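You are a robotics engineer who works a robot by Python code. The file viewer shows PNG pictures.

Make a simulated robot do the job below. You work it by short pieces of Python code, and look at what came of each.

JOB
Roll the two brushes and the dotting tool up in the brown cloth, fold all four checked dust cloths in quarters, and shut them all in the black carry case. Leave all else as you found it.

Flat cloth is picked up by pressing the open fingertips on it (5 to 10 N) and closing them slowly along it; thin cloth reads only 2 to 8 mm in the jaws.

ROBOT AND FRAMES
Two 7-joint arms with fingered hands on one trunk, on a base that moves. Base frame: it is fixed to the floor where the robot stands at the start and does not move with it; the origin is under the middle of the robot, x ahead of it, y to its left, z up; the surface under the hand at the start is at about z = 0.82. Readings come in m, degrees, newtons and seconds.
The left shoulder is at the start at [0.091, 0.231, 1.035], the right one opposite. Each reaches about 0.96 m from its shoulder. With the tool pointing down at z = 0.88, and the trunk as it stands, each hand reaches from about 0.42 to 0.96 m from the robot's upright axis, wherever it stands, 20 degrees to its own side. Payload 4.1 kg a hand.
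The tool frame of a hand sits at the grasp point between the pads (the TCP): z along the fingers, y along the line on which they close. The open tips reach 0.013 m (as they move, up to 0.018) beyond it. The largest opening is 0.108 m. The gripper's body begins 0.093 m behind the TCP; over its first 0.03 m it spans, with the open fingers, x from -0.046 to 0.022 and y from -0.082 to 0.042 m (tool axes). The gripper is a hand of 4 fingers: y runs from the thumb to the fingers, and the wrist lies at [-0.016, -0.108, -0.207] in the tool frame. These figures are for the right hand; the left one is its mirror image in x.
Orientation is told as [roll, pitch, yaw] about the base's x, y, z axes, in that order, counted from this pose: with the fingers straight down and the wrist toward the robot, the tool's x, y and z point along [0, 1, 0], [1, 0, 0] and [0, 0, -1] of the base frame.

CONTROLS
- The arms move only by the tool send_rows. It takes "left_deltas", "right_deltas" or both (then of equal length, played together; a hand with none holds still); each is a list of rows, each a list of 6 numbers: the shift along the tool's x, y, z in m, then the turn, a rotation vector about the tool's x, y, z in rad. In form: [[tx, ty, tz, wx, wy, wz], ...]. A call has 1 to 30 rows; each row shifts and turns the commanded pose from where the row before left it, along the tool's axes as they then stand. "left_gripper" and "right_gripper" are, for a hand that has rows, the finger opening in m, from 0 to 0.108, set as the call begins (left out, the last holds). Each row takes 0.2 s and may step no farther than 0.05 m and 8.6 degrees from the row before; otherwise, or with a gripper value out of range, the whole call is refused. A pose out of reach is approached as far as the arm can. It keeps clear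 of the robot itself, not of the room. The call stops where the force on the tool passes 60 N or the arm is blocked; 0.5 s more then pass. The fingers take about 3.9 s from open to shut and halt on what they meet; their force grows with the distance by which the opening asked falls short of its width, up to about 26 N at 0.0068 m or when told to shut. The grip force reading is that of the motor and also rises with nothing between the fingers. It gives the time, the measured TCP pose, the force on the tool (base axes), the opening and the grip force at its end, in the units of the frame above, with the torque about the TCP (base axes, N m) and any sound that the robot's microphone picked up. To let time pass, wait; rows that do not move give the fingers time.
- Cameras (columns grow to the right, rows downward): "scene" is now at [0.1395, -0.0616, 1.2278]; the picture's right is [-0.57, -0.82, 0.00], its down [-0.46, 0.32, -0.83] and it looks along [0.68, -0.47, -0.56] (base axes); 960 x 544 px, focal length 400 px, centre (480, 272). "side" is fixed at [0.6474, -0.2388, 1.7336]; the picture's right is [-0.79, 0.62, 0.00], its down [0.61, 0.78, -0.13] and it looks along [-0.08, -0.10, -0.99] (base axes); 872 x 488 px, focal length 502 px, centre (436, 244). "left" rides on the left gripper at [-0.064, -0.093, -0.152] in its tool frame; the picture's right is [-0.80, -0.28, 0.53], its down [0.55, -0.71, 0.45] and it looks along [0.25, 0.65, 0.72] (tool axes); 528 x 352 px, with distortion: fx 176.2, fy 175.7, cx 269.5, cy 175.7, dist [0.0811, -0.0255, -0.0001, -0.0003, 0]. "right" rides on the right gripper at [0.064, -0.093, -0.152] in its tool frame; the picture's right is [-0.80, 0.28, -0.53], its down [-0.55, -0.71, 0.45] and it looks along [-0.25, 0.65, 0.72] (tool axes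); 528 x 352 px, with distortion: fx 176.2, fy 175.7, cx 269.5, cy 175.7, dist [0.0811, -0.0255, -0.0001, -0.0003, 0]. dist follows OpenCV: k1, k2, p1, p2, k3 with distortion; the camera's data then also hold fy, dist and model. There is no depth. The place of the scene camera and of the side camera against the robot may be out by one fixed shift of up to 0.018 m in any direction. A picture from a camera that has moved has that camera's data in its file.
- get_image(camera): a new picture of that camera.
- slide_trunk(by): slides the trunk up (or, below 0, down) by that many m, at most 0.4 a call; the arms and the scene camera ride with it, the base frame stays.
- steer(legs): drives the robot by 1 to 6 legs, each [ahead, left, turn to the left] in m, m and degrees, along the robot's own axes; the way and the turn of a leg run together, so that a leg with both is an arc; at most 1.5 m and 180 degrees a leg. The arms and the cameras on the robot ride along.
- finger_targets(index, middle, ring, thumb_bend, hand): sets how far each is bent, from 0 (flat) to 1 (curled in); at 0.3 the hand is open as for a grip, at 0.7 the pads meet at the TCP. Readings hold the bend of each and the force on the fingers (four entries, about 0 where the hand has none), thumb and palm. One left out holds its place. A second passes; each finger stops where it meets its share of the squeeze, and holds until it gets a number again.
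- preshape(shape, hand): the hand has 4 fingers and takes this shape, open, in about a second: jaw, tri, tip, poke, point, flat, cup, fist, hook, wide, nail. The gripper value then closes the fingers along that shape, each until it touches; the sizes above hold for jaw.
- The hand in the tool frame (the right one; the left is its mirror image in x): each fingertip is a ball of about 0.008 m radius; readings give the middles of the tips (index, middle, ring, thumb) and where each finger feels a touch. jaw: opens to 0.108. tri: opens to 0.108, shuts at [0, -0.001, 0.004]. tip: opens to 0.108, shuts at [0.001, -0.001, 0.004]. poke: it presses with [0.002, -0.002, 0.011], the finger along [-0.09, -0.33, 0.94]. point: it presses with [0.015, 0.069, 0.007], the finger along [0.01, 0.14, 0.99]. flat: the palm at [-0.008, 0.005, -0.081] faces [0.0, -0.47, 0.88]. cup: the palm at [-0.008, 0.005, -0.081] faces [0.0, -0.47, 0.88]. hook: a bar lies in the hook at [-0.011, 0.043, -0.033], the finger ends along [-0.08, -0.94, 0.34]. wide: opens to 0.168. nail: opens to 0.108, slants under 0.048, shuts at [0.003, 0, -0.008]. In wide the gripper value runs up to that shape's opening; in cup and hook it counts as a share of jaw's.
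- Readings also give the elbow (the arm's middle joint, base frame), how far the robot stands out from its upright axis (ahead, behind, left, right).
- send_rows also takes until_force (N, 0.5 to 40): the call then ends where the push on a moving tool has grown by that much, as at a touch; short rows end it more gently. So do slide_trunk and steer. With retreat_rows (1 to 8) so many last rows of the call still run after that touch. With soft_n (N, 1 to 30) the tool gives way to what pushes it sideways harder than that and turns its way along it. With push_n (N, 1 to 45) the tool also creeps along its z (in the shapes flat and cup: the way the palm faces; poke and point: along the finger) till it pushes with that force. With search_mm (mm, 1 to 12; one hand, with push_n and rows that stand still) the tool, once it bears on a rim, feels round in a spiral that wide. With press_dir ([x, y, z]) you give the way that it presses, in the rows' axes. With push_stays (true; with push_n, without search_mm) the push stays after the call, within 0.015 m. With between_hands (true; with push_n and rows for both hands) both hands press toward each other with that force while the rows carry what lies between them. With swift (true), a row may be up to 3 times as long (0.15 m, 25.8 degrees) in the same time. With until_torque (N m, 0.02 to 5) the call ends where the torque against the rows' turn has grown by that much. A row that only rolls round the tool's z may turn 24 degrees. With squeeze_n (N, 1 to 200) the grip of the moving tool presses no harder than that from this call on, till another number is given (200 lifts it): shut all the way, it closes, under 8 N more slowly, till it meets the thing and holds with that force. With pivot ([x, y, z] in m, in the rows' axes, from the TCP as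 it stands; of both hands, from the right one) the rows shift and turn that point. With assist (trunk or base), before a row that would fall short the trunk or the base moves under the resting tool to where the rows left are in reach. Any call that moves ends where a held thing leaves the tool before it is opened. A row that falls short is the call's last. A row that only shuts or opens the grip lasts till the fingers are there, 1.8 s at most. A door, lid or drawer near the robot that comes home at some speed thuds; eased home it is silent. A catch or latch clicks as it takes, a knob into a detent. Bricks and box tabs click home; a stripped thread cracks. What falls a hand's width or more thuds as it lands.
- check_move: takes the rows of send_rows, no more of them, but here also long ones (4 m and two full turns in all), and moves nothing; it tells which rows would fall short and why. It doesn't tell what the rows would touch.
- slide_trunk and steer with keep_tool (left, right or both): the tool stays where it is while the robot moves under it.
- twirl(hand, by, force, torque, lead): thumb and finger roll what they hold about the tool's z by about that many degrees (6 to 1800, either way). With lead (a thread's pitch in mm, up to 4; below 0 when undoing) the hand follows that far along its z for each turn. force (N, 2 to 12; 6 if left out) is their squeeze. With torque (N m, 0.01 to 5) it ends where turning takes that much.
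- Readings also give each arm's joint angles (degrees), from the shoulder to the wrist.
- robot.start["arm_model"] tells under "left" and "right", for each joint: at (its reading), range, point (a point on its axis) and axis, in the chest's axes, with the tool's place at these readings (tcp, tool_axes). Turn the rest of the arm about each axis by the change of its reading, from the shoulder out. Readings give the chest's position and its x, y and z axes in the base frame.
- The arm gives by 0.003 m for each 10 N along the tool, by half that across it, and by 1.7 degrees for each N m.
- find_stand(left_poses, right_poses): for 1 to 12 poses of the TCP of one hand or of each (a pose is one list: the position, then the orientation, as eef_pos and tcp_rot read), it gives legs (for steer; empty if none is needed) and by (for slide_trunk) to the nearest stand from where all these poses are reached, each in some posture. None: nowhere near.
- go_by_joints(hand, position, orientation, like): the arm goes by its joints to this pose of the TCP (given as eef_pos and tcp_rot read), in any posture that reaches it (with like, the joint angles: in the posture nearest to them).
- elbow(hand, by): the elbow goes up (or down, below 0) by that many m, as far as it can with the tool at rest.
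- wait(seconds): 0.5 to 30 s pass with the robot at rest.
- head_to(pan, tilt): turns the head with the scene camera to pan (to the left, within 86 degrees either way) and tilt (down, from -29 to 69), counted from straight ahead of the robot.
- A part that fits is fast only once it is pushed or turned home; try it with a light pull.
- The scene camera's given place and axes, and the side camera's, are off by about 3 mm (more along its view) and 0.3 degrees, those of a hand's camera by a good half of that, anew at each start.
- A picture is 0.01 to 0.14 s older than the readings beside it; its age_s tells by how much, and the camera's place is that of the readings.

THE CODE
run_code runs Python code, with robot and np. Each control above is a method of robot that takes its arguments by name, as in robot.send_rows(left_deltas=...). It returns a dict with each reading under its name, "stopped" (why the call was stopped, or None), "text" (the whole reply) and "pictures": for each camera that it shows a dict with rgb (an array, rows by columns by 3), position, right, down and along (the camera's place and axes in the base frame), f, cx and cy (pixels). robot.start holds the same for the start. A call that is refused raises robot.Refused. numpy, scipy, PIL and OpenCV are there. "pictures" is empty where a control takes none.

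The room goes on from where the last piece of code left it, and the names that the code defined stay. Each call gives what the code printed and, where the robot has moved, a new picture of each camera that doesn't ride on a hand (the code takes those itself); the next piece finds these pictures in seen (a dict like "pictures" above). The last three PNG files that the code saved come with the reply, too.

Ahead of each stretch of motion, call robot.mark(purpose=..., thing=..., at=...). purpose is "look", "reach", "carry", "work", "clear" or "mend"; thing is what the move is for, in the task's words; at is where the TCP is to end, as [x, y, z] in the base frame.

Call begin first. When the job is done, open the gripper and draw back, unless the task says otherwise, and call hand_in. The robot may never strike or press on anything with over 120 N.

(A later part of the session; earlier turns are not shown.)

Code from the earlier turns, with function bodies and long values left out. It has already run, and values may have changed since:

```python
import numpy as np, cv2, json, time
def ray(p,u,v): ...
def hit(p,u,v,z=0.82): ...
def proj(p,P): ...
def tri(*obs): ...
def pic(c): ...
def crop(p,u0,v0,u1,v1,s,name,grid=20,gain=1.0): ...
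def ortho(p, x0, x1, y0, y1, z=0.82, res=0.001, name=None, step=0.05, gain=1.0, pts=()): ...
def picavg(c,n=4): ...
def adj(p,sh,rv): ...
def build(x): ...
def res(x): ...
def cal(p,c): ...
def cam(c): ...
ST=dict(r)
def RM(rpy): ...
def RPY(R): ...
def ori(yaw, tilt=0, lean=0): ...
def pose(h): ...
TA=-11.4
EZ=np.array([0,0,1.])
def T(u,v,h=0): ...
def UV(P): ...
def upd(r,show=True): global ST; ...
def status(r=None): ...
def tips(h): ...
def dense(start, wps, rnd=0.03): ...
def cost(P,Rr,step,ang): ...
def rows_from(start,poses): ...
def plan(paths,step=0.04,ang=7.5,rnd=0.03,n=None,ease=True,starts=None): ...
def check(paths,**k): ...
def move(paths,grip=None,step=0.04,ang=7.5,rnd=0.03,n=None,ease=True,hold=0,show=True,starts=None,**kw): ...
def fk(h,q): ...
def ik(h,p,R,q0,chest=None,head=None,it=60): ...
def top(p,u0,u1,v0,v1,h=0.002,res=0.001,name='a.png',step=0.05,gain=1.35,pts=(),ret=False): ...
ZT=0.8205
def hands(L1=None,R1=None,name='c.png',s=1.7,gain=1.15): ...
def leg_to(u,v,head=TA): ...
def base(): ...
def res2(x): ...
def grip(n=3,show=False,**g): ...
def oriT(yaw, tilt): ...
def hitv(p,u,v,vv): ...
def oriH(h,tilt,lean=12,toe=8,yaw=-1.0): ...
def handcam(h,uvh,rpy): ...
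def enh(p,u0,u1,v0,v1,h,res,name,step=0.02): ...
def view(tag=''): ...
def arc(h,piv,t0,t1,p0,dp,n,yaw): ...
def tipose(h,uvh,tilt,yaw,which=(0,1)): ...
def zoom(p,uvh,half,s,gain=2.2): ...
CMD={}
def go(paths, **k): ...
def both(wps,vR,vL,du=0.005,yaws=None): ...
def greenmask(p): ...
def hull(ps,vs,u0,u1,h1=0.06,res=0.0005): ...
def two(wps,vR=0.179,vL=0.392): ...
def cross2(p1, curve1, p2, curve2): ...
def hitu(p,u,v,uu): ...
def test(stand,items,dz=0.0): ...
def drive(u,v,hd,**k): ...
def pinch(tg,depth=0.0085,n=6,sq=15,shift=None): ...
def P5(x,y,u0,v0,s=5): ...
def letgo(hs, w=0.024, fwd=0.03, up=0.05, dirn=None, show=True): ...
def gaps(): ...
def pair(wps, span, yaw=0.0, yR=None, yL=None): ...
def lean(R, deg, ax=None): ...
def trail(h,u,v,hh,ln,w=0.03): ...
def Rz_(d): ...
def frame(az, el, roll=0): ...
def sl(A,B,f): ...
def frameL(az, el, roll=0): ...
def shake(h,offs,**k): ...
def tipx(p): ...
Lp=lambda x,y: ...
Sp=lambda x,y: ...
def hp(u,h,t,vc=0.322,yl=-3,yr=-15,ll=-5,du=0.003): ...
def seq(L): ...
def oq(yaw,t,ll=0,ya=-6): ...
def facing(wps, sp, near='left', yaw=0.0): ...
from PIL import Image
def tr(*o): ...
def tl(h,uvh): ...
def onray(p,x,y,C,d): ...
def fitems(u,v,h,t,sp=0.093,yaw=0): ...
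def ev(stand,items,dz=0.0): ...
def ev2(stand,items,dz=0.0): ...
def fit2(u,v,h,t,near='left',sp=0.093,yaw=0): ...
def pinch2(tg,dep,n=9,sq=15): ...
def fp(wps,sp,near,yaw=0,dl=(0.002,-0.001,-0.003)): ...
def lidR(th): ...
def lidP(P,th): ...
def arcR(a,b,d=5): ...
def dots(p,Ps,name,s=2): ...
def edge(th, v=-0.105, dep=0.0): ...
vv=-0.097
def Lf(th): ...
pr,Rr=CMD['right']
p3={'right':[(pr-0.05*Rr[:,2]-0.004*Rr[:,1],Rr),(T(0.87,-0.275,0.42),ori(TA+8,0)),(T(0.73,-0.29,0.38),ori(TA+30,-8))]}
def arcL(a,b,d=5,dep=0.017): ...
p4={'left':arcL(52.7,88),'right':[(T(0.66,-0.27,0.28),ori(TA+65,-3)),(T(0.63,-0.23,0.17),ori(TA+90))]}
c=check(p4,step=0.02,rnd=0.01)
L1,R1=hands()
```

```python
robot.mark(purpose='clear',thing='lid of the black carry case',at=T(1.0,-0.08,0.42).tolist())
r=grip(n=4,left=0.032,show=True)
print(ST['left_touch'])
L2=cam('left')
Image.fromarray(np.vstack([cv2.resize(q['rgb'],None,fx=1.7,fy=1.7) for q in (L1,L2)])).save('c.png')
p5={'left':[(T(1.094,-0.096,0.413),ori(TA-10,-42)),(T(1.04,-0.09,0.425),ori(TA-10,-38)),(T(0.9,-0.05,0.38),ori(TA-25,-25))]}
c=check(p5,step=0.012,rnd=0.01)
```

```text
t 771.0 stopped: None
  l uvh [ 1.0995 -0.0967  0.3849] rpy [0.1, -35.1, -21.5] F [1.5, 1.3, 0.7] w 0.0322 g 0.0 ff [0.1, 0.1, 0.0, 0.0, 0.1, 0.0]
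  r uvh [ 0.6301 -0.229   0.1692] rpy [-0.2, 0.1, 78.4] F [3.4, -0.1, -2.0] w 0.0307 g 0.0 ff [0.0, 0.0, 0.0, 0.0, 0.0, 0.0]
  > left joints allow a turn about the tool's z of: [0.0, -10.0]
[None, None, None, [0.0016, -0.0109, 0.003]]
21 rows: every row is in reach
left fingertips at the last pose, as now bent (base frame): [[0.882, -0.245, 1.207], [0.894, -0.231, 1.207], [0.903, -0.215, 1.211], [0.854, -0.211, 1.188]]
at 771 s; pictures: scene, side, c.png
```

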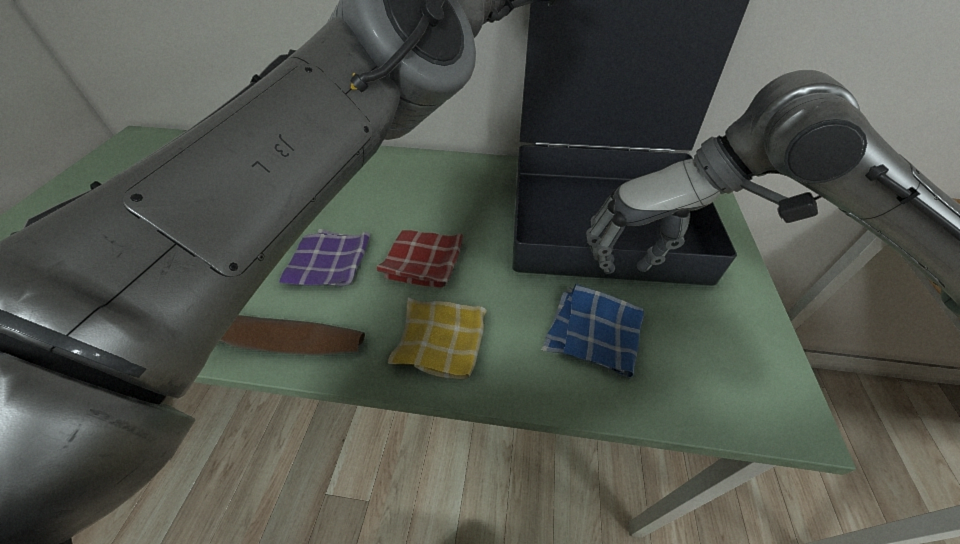

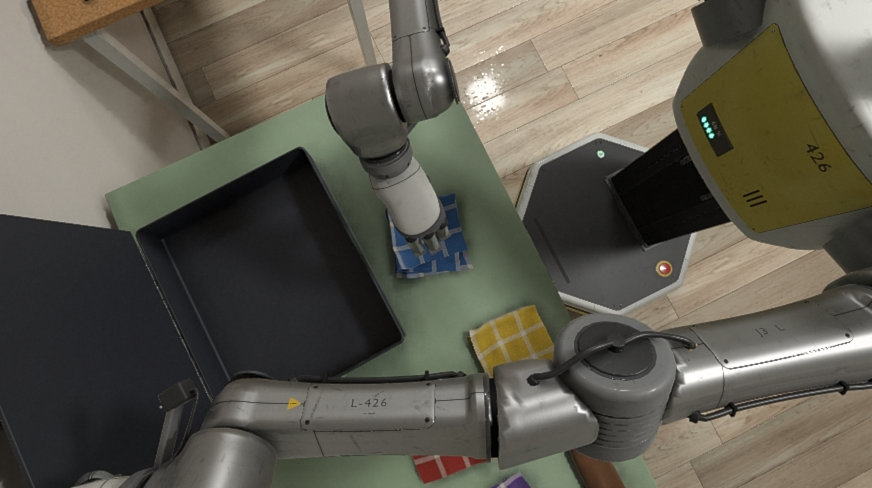

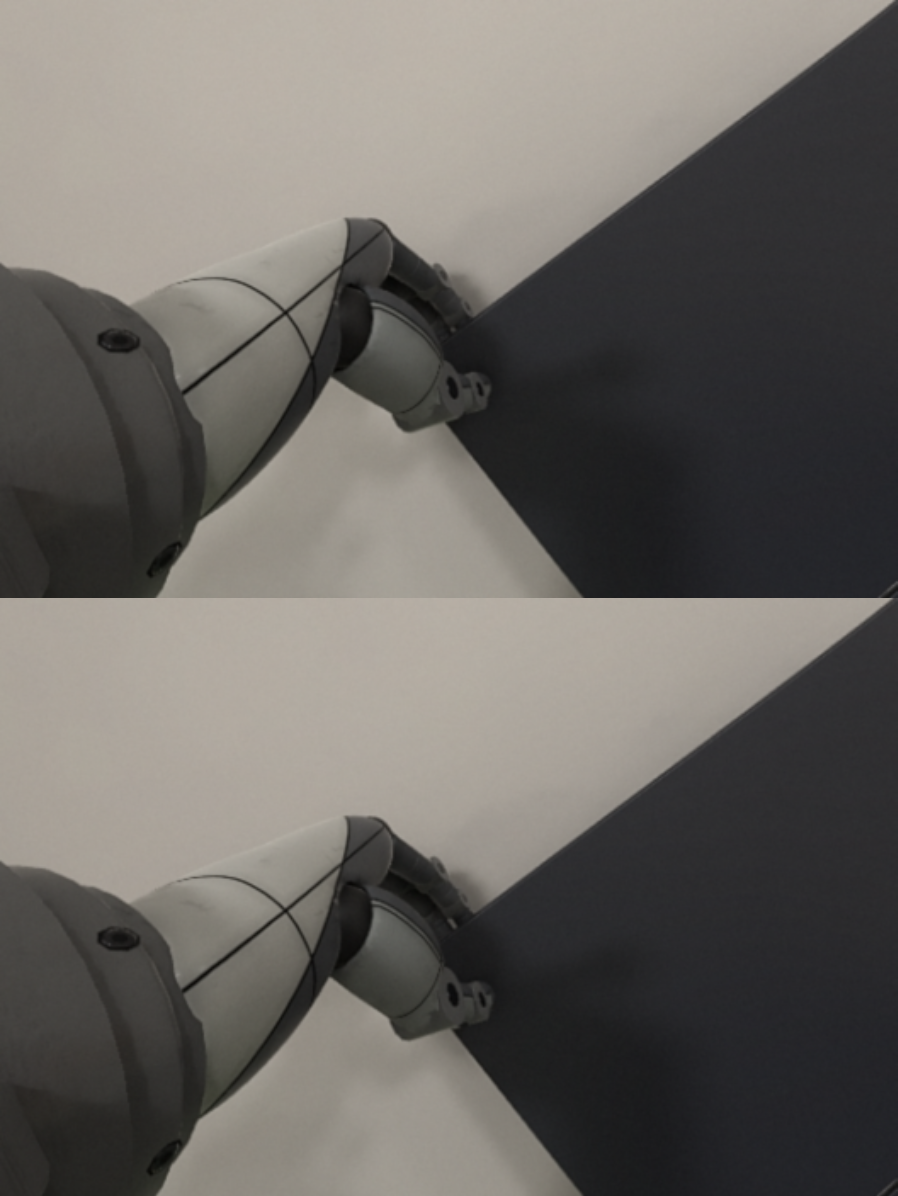

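```python
S=cam('scene'); D=cam('side')
top(D,0.70,1.14,-0.50,-0.02,h=0.079,res=0.0005,name='a.png',step=0.02,gain=2.2)
top(S,0.46,0.70,-0.08,0.16,h=0.008,res=0.0003,name='b.png',step=0.02,gain=1.5)
top(S,0.62,0.87,-0.02,0.40,h=0.008,res=0.0004,name='c.png',step=0.02,gain=1.7)
```

```text
at 771 s; pictures: a.png, b.png, c.png
```

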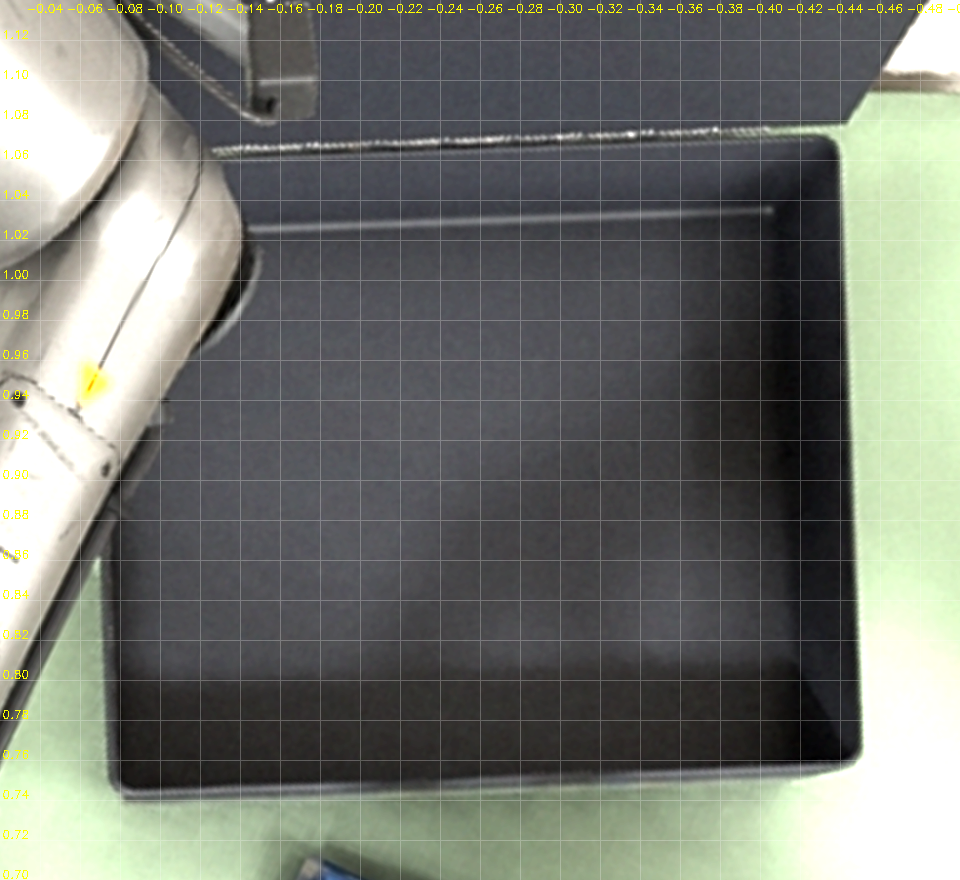

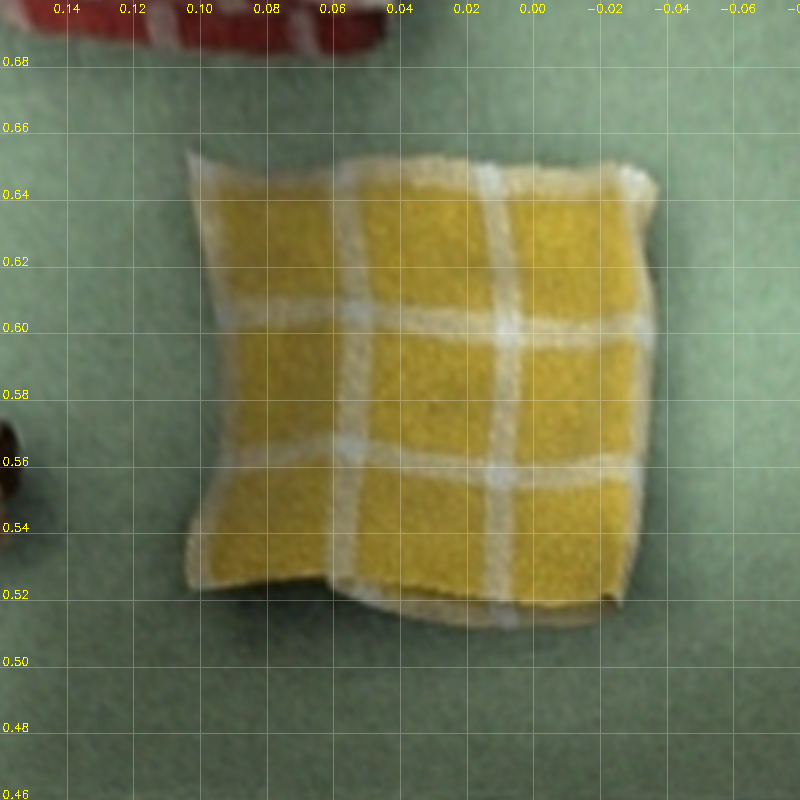

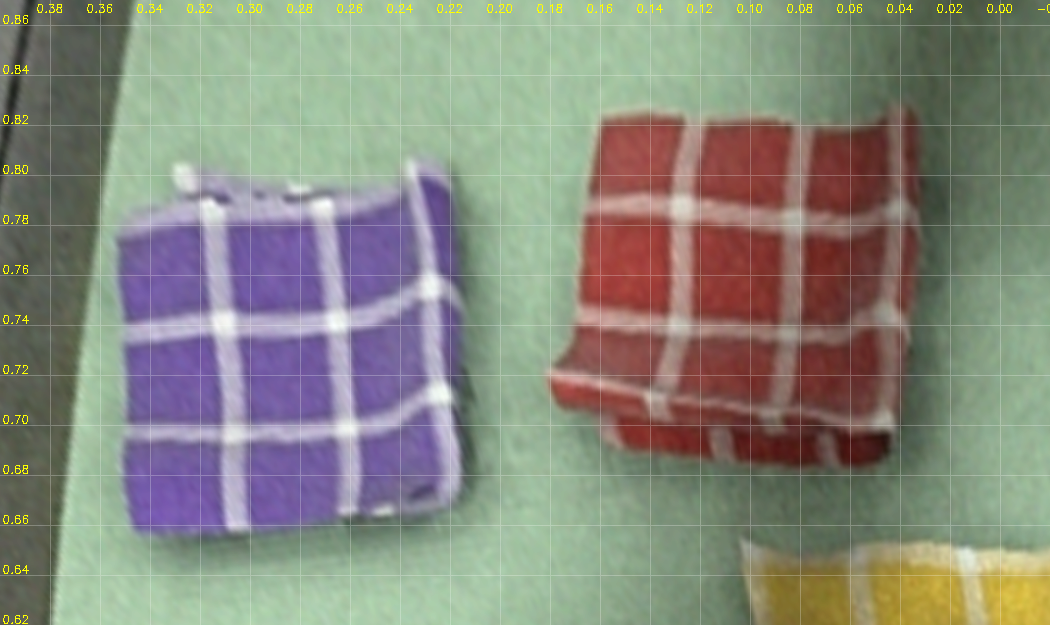

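```python
F=fp([(0.581,-0.026,0.06,0)],0.092,'left')
p6={'left':[(T(1.094,-0.096,0.413),ori(TA-10,-42)),(T(1.04,-0.09,0.425),ori(TA-10,-38)),(T(0.85,-0.02,0.36),ori(TA-35,-22)),(T(0.62,0.0,0.2),ori(TA-75,-5)),(F['left'][0][0]+0.05*EZ,F['left'][0][1]),F['left'][0]],
    'right':[(T(0.63,-0.2,0.16),ori(TA+90)),F['right'][0]]}
c=check({'left':p6['left']},step=0.04,rnd=0.02)
B0=(0.099,-0.094,-0.5)
print('yellow',[ev2(B0,fit2(0.581,-0.026,hh,0)) for hh in (0.008,0.1,0.2)])
for st in [(0.18,-0.11,0),(0.2,-0.13,0),(0.2,-0.10,0)]:
    print(st)
    print(' left rim ',[ev2(st,fit2(0.845,v,h,t,yaw=2)) for v,h,t in [(-0.03,0.18,0),(-0.13,0.16,-5),(-0.235,0.03,-20),(-0.385,0.03,-5)]])
    print(' right rim',[ev2(st,fit2(0.85,v,h,t,yaw=2)) for v,h,t in [(-0.49,0.22,0),(-0.43,0.16,0),(-0.35,0.11,12),(-0.26,0.045,20)]])
    print(' picks',[ev2(st,fit2(u,v,0.008,0,yaw=y)) for u,v,y in [(0.755,0.04,-3),(0.73,0.222,2),(0.62,-0.287,-12)]],[ev2(st,fit2(u,v,0.2,0,yaw=y)) for u,v,y in [(0.755,0.04,-3),(0.73,0.222,2),(0.62,-0.287,-12)]])
```

```text
20 rows: every row is in reach
left fingertips at the last pose, as now bent (base frame): [[0.504, -0.151, 0.874], [0.522, -0.156, 0.874], [0.54, -0.159, 0.878], [0.524, -0.107, 0.875]]
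yellow [[10, 34], [4, 29], [2, 27]]
(0.18, -0.11, 0)
 left rim  [[38, 45], [43, 44], [37, 39], [19, 35]]
 right rim [[-13, 20], [19, 29], [36, 39], [47, 44]]
 picks [[27, 42], [29, 11], [27, 15]] [[21, 49], [25, 21], [19, 8]]
(0.2, -0.13, 0)
 left rim  [[33, 46], [37, 47], [41, 43], [26, 39]]
 right rim [[14, 24], [25, 32], [41, 41], [49, 45]]
 picks [[23, 41], [28, 9], [22, 11]] [[17, 48], [23, 19], [14, 3]]
(0.2, -0.1, 0)
 left rim  [[34, 47], [39, 46], [37, 41], [20, 37]]
 right rim [[-6, 22], [20, 30], [37, 40], [48, 45]]
 picks [[23, 45], [25, 16], [26, 11]] [[17, 47], [20, 25], [18, 5]]
at 771 s; pictures: scene, side
```

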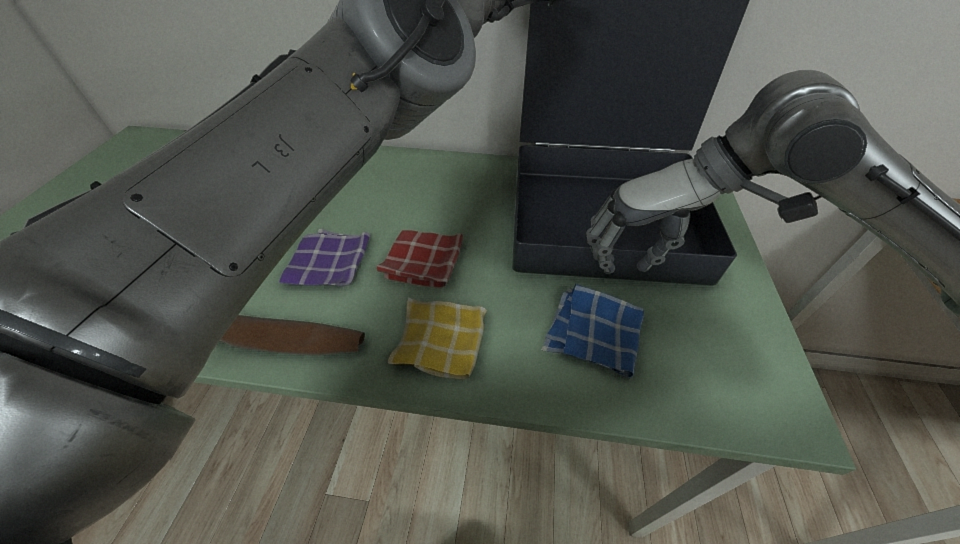

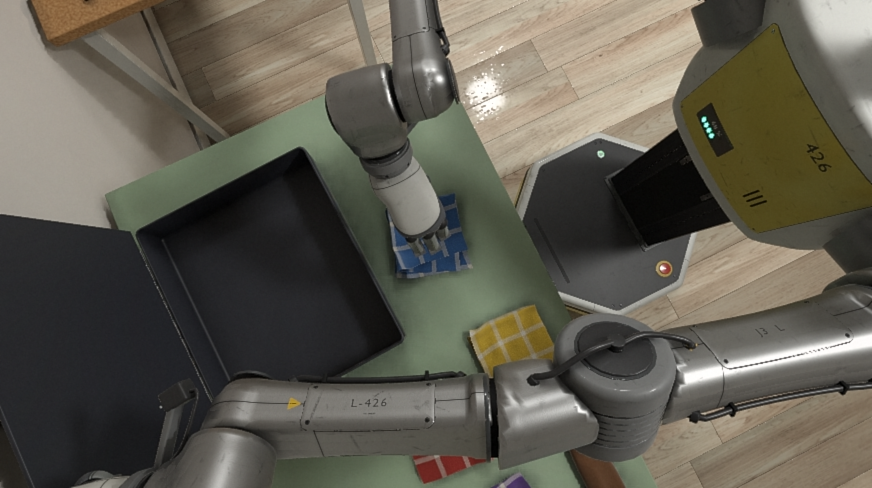

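```python
r=go({'left':[(T(1.094,-0.096,0.413),ori(TA-10,-42)),(T(1.05,-0.09,0.425),ori(TA-10,-39))]},step=0.014,rnd=0.008,show=False)
robot.mark(purpose='reach',thing='yellow checked dust cloth (folded)',at=T(0.581,-0.026,0.008).tolist())
p7={'left':[(T(0.85,-0.02,0.36),ori(TA-35,-22)),(T(0.6,0.02,0.2),ori(TA-78,-5)),(F['left'][0][0]+0.04*EZ,F['left'][0][1]),F['left'][0]],
    'right':[(T(0.63,-0.22,0.165),ori(TA+90)),(T(0.63,-0.17,0.14),ori(TA+90)),(T(0.627,-0.07,0.09),ori(TA+90)),F['right'][0]]}
c=check(p7,step=0.04,rnd=0.02)
if 'every row' in c['text']:
    r=go(p7,step=0.04,rnd=0.02,grip={'left':0.04,'right':0.04})
    L1,R1=hands()
```

```text
19 rows: every row is in reach
left fingertips at the last pose, as now bent (base frame): [[0.506, -0.153, 0.875], [0.525, -0.158, 0.875], [0.542, -0.162, 0.879], [0.527, -0.109, 0.876]]
right fingertips at the last pose, as now bent (base frame): [[0.606, -0.125, 0.877], [0.622, -0.129, 0.877], [0.64, -0.132, 0.88], [0.605, -0.173, 0.878]]
t 777.6 stopped: None
  l uvh [ 0.5329 -0.0255  0.0576] rpy [-0.3, 0.1, -101.4] F [0.6, 1.7, -3.6] w 0.0397 g 0.0 ff [0.1, 0.1, 0.1, 0.0, 0.0, 0.1]
  r uvh [ 0.6271 -0.0246  0.0592] rpy [-0.1, 0.1, 78.5] F [1.9, 0.8, -0.9] w 0.0387 g 0.0 ff [0.0, 0.0, 0.1, 0.1, 0.1, 0.0]
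  > left joints allow a turn about the tool's z of: [80.0, -60.0]
  > right joints allow a turn about the tool's z of: [80.0, -130.0]
at 778 s; pictures: scene, side, c.png
```

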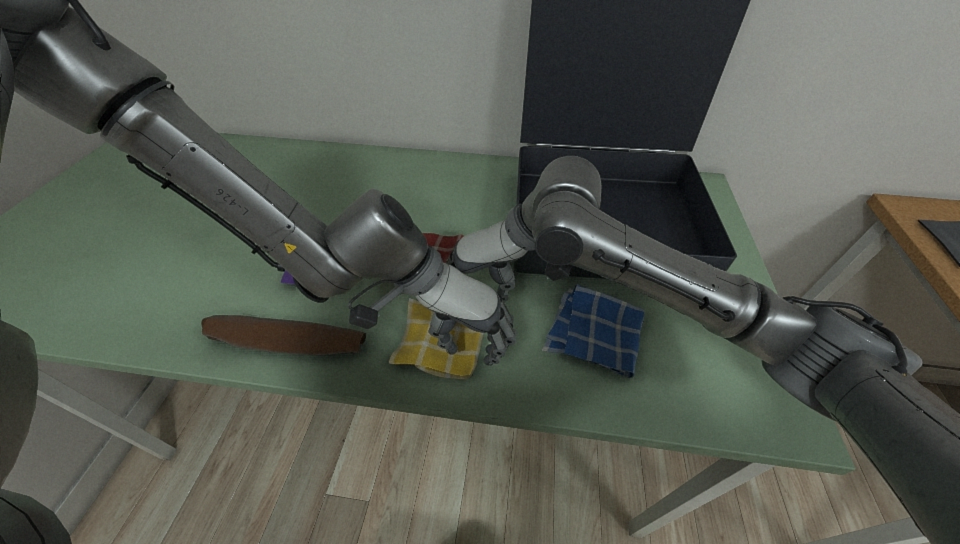

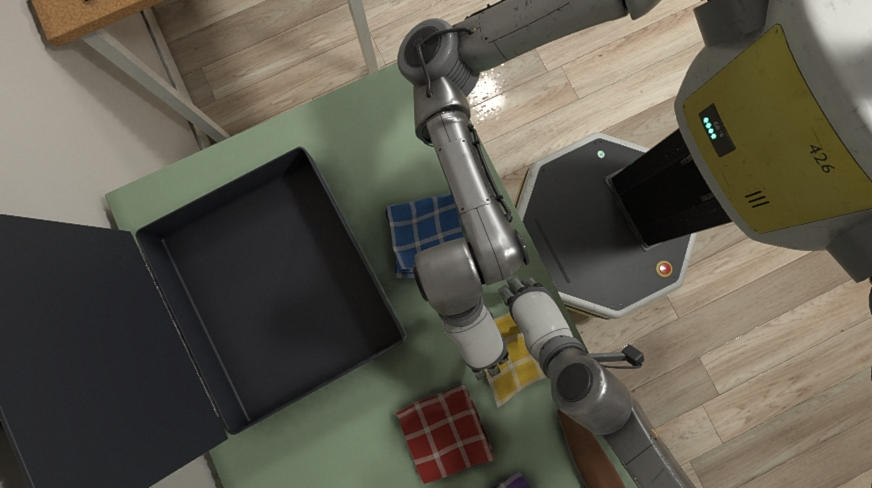

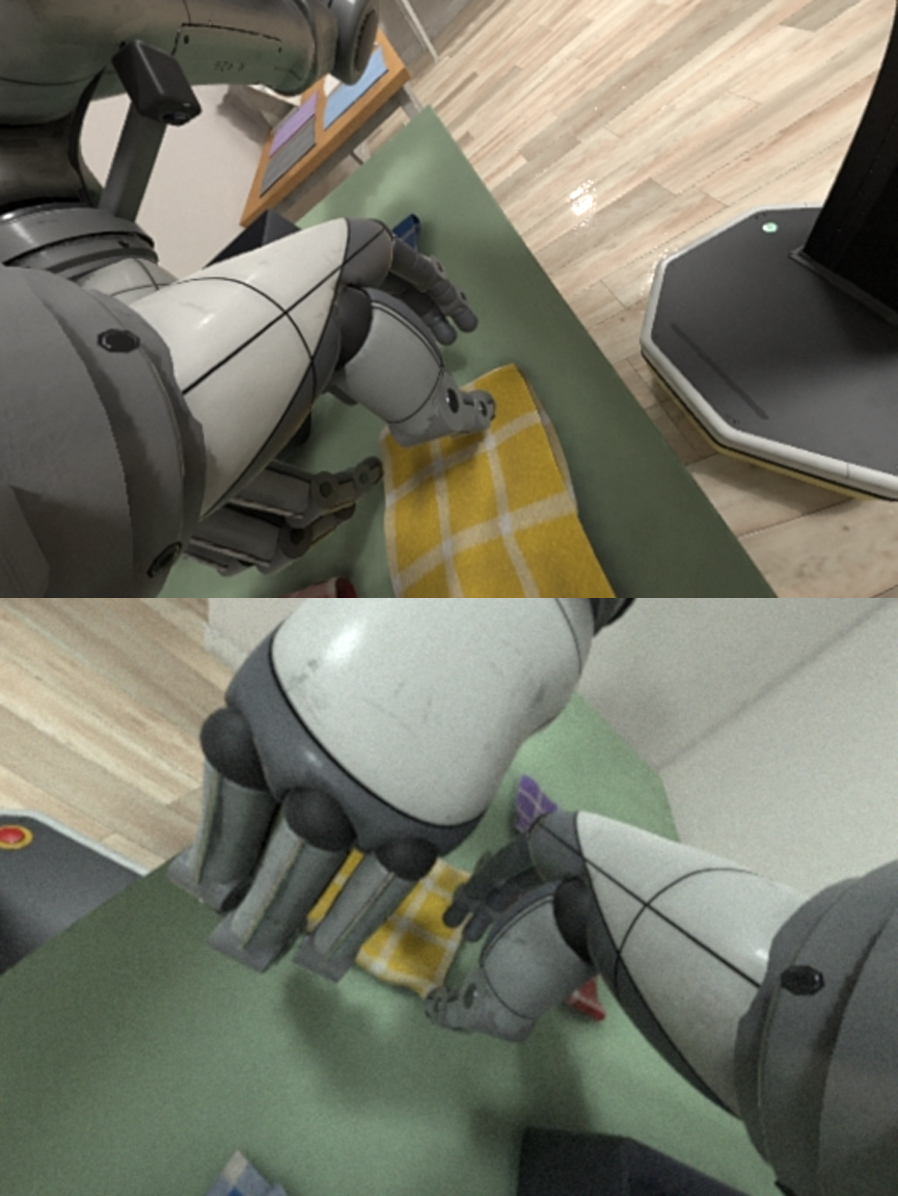

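```python
print(UV(hit(L1,302.4,214,ZT+0.012)).round(4), UV(hit(R1,253,234,ZT+0.012)).round(4))
tr((L1,302.4,214),(S,472.5,373.5)); tr((R1,253,233),(S,486,308.5))
top(L1,0.47,0.69,-0.08,0.14,h=0.012,res=0.0003,name='a.png',step=0.02,gain=1.5)
top(R1,0.47,0.69,-0.08,0.14,h=0.012,res=0.0003,name='b.png',step=0.02,gain=1.3)
```

```text
[ 0.5153 -0.0283  0.012 ] [ 0.6407 -0.0326  0.012 ]
[ 0.518 -0.03   0.012] [0.003 0.003]
[ 0.635 -0.038  0.026] [0.0003 0.0003]
at 778 s; pictures: a.png, b.png
```

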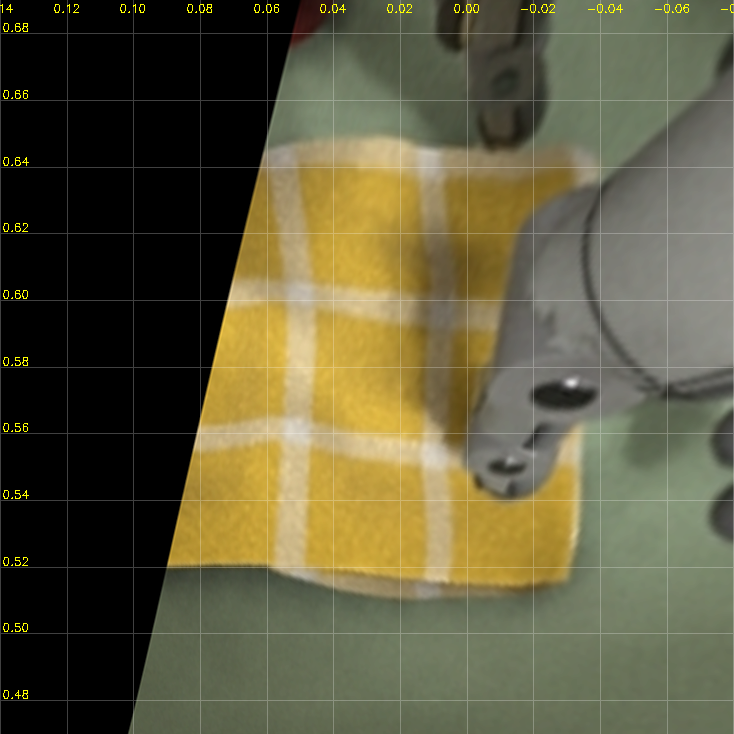

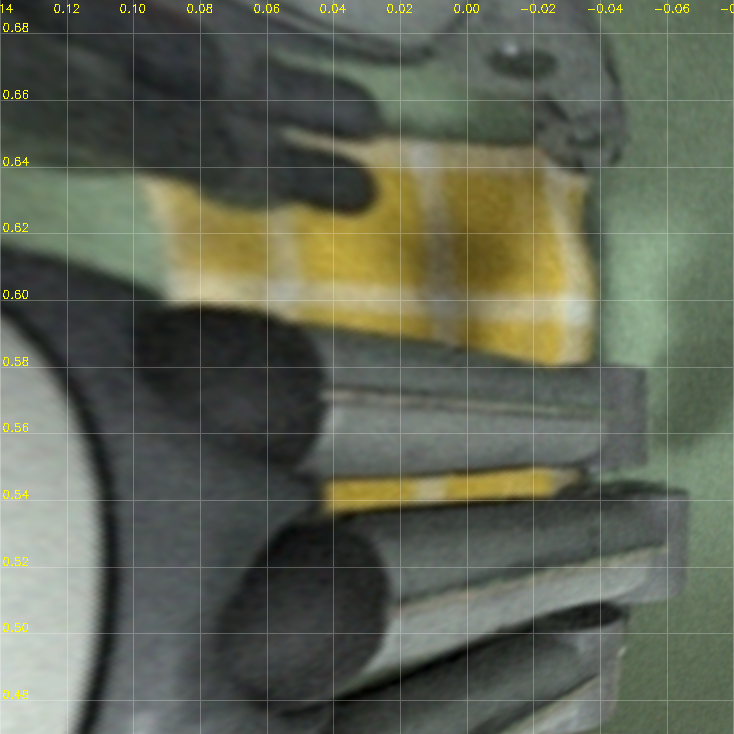

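```python
RL=ori(TA-90); RR=ori(TA+90)
g=pinch2({'left':(0.535,-0.030,RL),'right':(0.623,-0.033,RR)},{'left':0.007,'right':0.009})
L1,R1=hands()
```

```text
t 780.2 stopped: None
  l uvh [ 0.5305 -0.0294  0.0131] rpy [0.0, 0.6, -101.4] F [-0.1, 1.8, 11.1] w 0.0409 g 0.0 ff [0.0, 0.0, 0.0, 0.0, 0.0, 0.1]
  r uvh [ 0.6234 -0.0302  0.0143] rpy [-0.3, -0.7, 78.4] F [3.1, 0.1, 14.3] w 0.0403 g 0.1 ff [0.0, 0.1, 0.0, 0.0, 0.0, 0.0]
  > left joints allow a turn about the tool's z of: [80.0, -130.0]
  > right joints allow a turn about the tool's z of: [80.0, -130.0]
t 784.7 stopped: None
  l uvh [ 0.5308 -0.0291  0.0139] rpy [0.1, 0.6, -101.4] F [1.8, 1.9, 12.4] w 0.0 g 14.6 ff [0.0, 0.0, 0.0, 0.0, 0.1, 0.0]
  r uvh [ 0.6234 -0.0313  0.0144] rpy [-0.3, -0.3, 78.4] F [2.0, -2.3, 10.6] w 0.0043 g 15.0 ff [0.1, 0.0, 0.0, 0.0, 0.0, 0.0]
  > left joints allow a turn about the tool's z of: [80.0, -130.0]
  > right joints allow a turn about the tool's z of: [80.0, -130.0]
{'left': 0.0179, 'right': 0.0188}
at 785 s; pictures: scene, side, c.png
```

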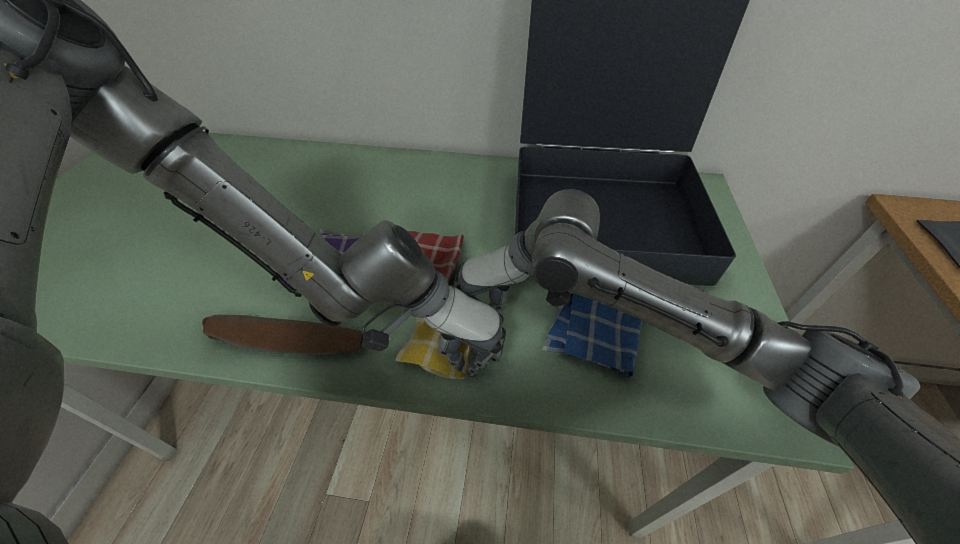

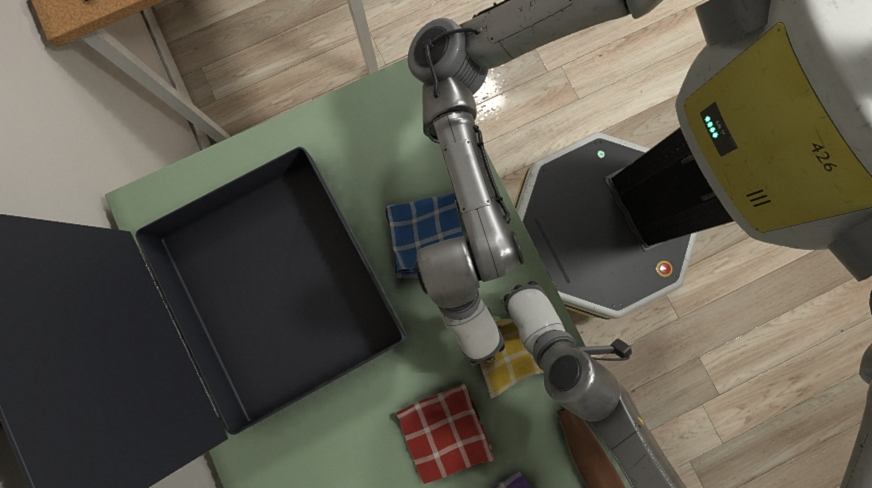

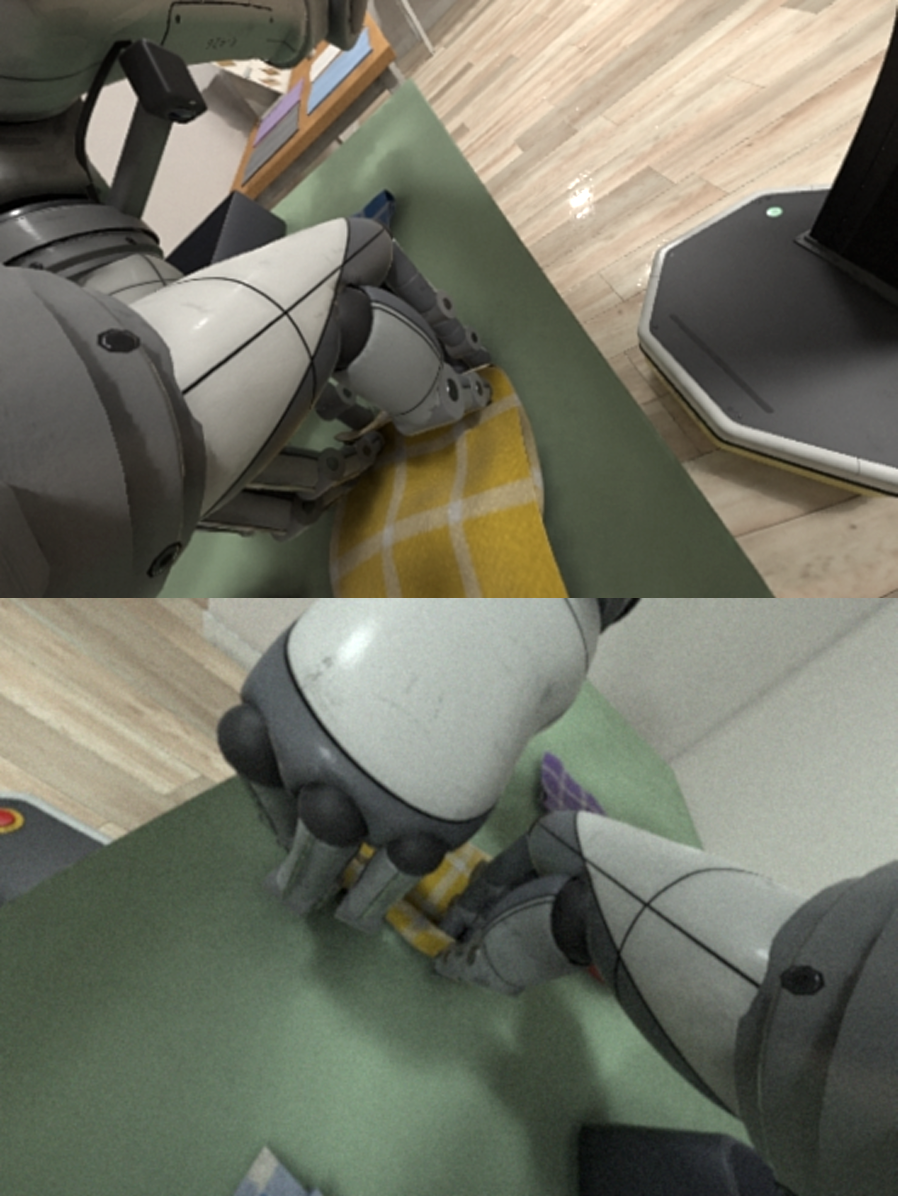

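```python
robot.mark(purpose='carry',thing='yellow checked dust cloth (folded)',at=T(0.845,-0.385,0.03).tolist())
P=fp([(0.578,-0.026,0.05,0),(0.58,0.0,0.13,0),(0.62,0.015,0.185,0),(0.76,0.015,0.19,0)],0.09,'left')
c=check(P,step=0.022,rnd=0.03)
if 'every row' in c['text']:
    r=go(P,step=0.022,rnd=0.03)
    print(gaps())
    L1,R1=hands()
```

```text
16 rows: every row is in reach
left fingertips at the last pose, as now bent (base frame): [[0.699, -0.123, 0.997], [0.715, -0.127, 0.996], [0.734, -0.132, 0.999], [0.711, -0.107, 0.997]]
right fingertips at the last pose, as now bent (base frame): [[0.788, -0.126, 0.999], [0.805, -0.131, 1.0], [0.823, -0.138, 1.002], [0.79, -0.147, 0.999]]
t 788.4 stopped: None
  l uvh [0.7137 0.0158 0.1873] rpy [-0.1, 0.1, -101.4] F [0.1, 0.6, -4.9] w 0.0 g 15.5 ff [0.0, 0.0, 0.0, 0.1, 0.1, 0.0]
  r uvh [0.8061 0.0163 0.1895] rpy [0.0, 0.1, 78.5] F [3.2, 0.4, -2.0] w 0.004 g 14.7 ff [0.0, 0.1, 0.0, 0.0, 0.0, 0.0]
  > left joints allow a turn about the tool's z of: [80.0, -40.0]
  > right joints allow a turn about the tool's z of: [80.0, -20.0]
gaps {'left': (0.0179, 15.5), 'right': (0.0157, 14.7)}
{'left': (0.0179, 15.5), 'right': (0.0157, 14.7)}
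at 789 s; pictures: scene, side, c.png
```

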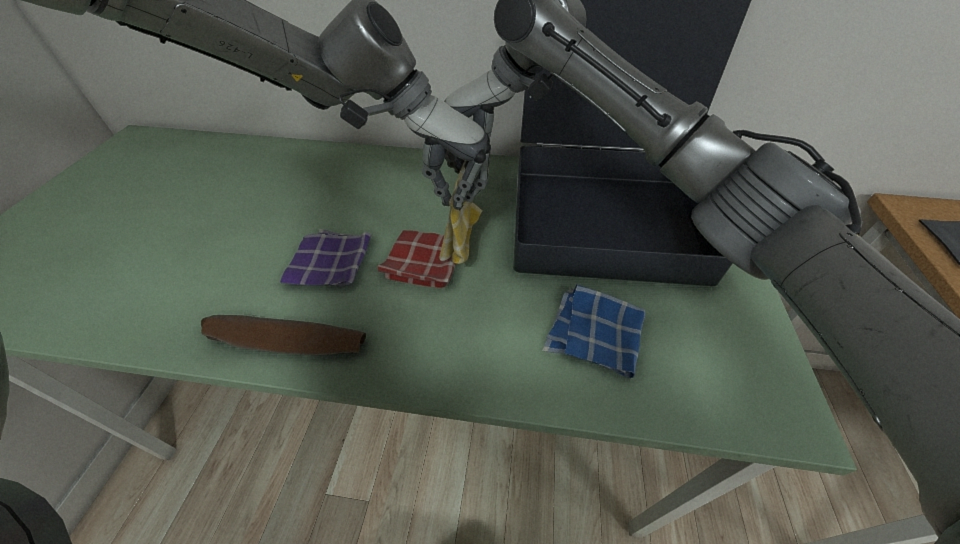

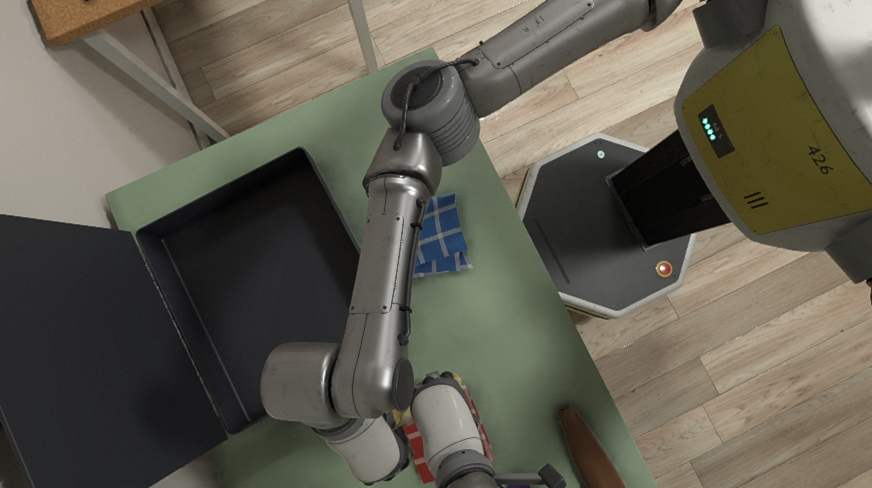

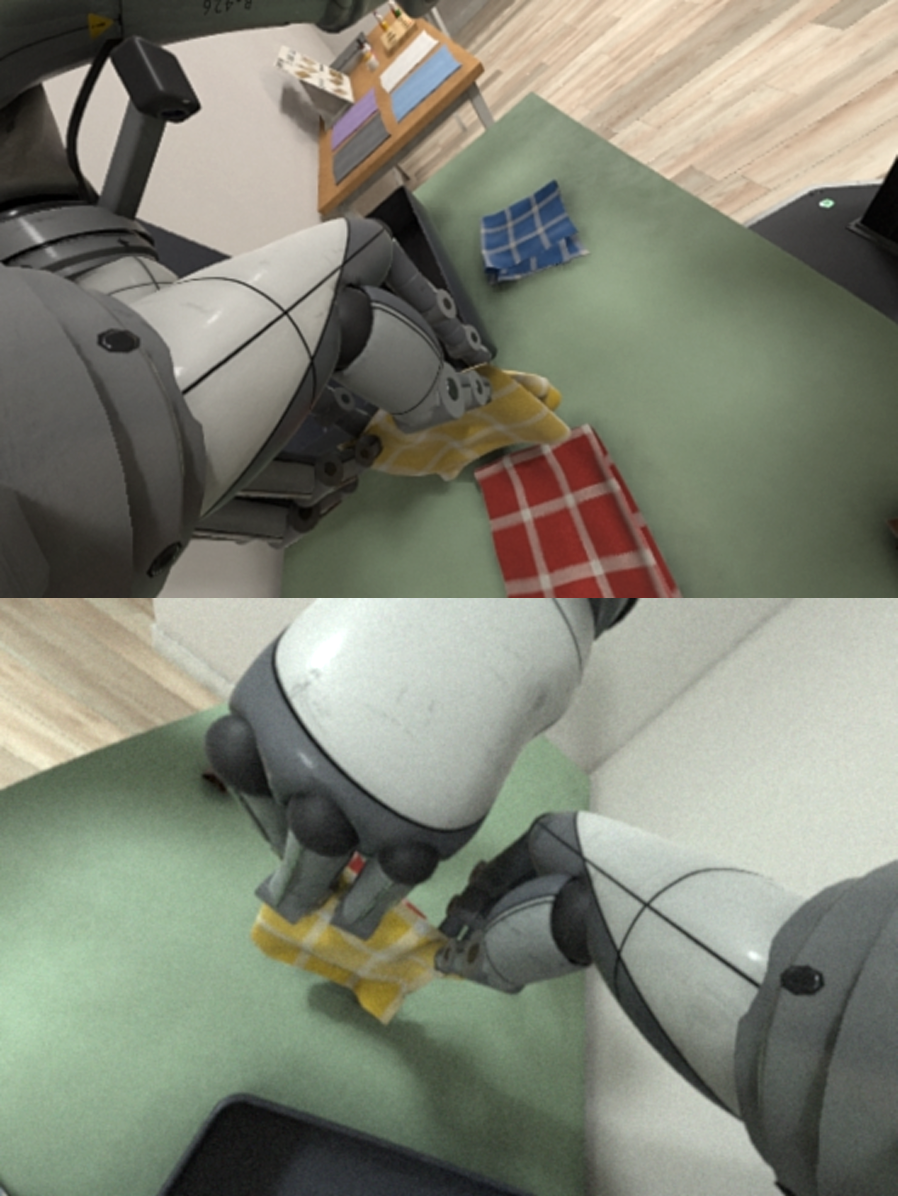

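```python
S=cam('scene')
crop(S,425,180,505,280,9,'a.png',gain=1.7)
crop(R1,130,155,290,265,6,'b.png',gain=1.3)
crop(L1,200,190,350,300,6,'c.png',gain=1.5)
```

```text
at 792 s; pictures: a.png, b.png, c.png
```

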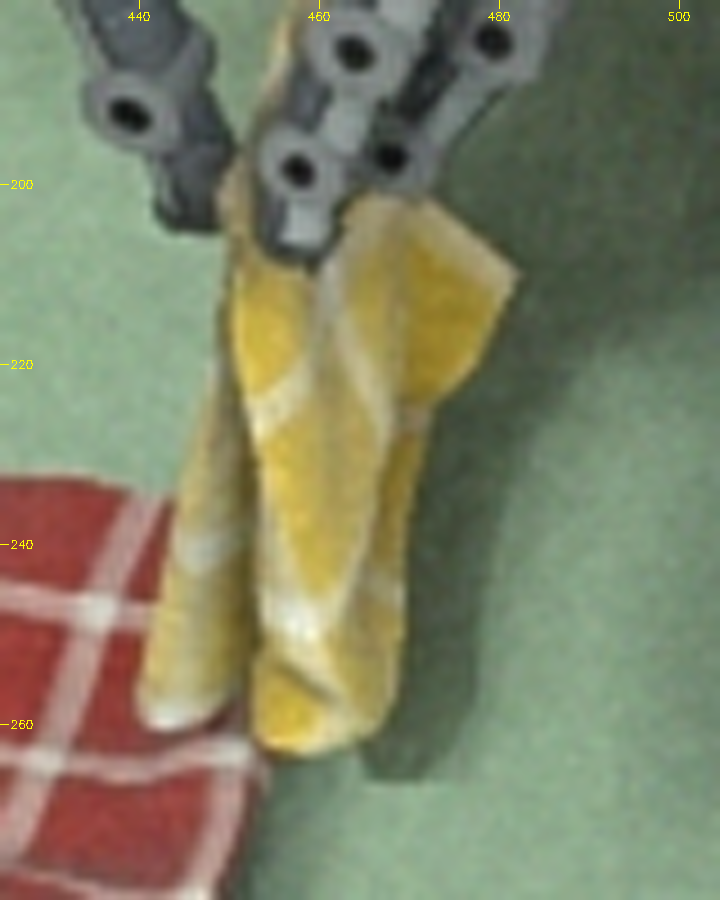

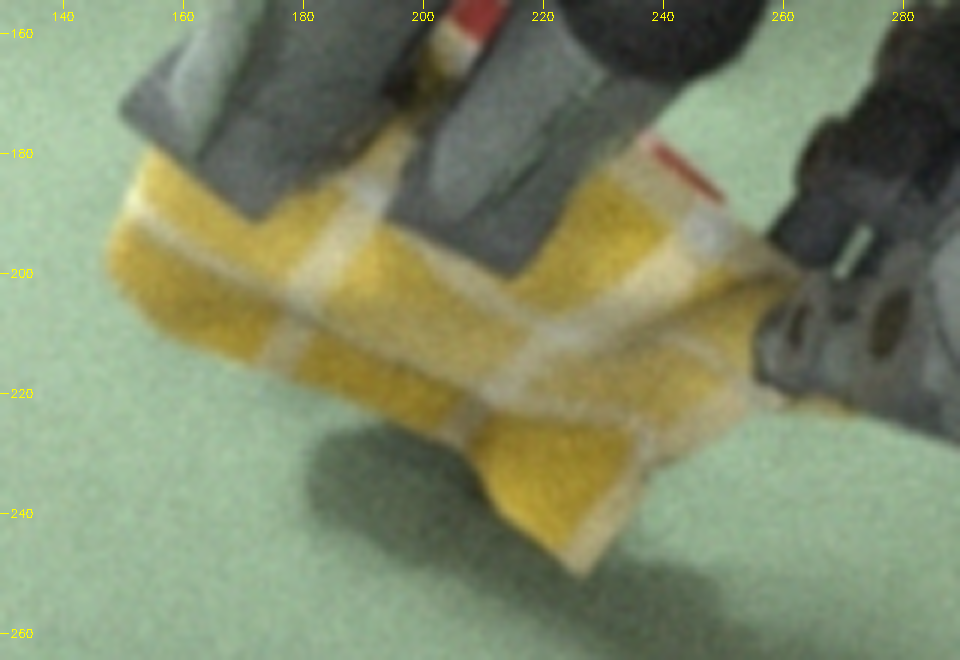

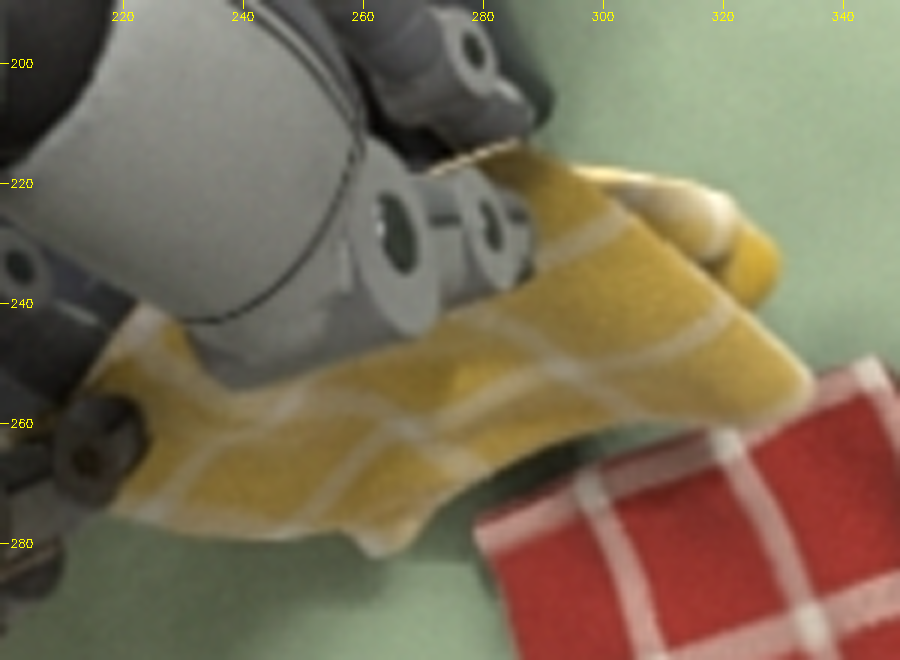

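```python
print('right half near bottom'); tr((S,456,260),(L1,329,233)); tr((S,459,262),(R1,149,201))
print('right half far bottom'); tr((S,482,210),(R1,226,250))
print('right half stripe 2 near'); tr((S,457,248),(L1,319,226),(R1,152,189))
print('right half stripe 1 near'); tr((S,454,226),(L1,299,219))
print('left half near bottom'); tr((S,443,259),(L1,334,254))
print('left half stripe2 near'); tr((S,445,240),(L1,321,240))
print('right half mid bottom'); tr((S,470,226),(R1,205,227)); tr((S,467,246),(R1,174,215))
S2=cam('scene'); L2=cam('left'); R2=cam('right')
def avg(c,n=6):
    ps=[cam(c) for i in range(n)]; p=dict(ps[-1]); p['rgb']=np.mean([q['rgb'].astype(float) for q in ps],0).astype(np.uint8); return p
S=avg('scene'); crop(S,430,195,495,275,12,'a.png',gain=1.7,grid=0) if False else crop(S,430,195,495,275,12,'a.png',gain=1.7)
L1=avg('left'); crop(L1,275,200,350,275,12,'b.png',gain=1.5)
```

```text
right half near bottom
[0.69  0.024 0.076] [0.0019 0.0019]
[0.694 0.015 0.067] [0.0033 0.0033]
right half far bottom
[ 0.812 -0.006  0.088] [0.0001 0.0001]
right half stripe 2 near
[0.694 0.019 0.1  ] [0.0028 0.0015 0.0032]
right half stripe 1 near
[0.699 0.022 0.149] [0.0025 0.0025]
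left half near bottom
[0.7   0.049 0.065] [0.0013 0.0013]
left half stripe2 near
[0.696 0.041 0.116] [0.0008 0.0008]
right half mid bottom
[0.773 0.01  0.081] [0.0005 0.0005]
[0.73  0.009 0.072] [0.0008 0.0008]
at 801 s; pictures: a.png, b.png
```

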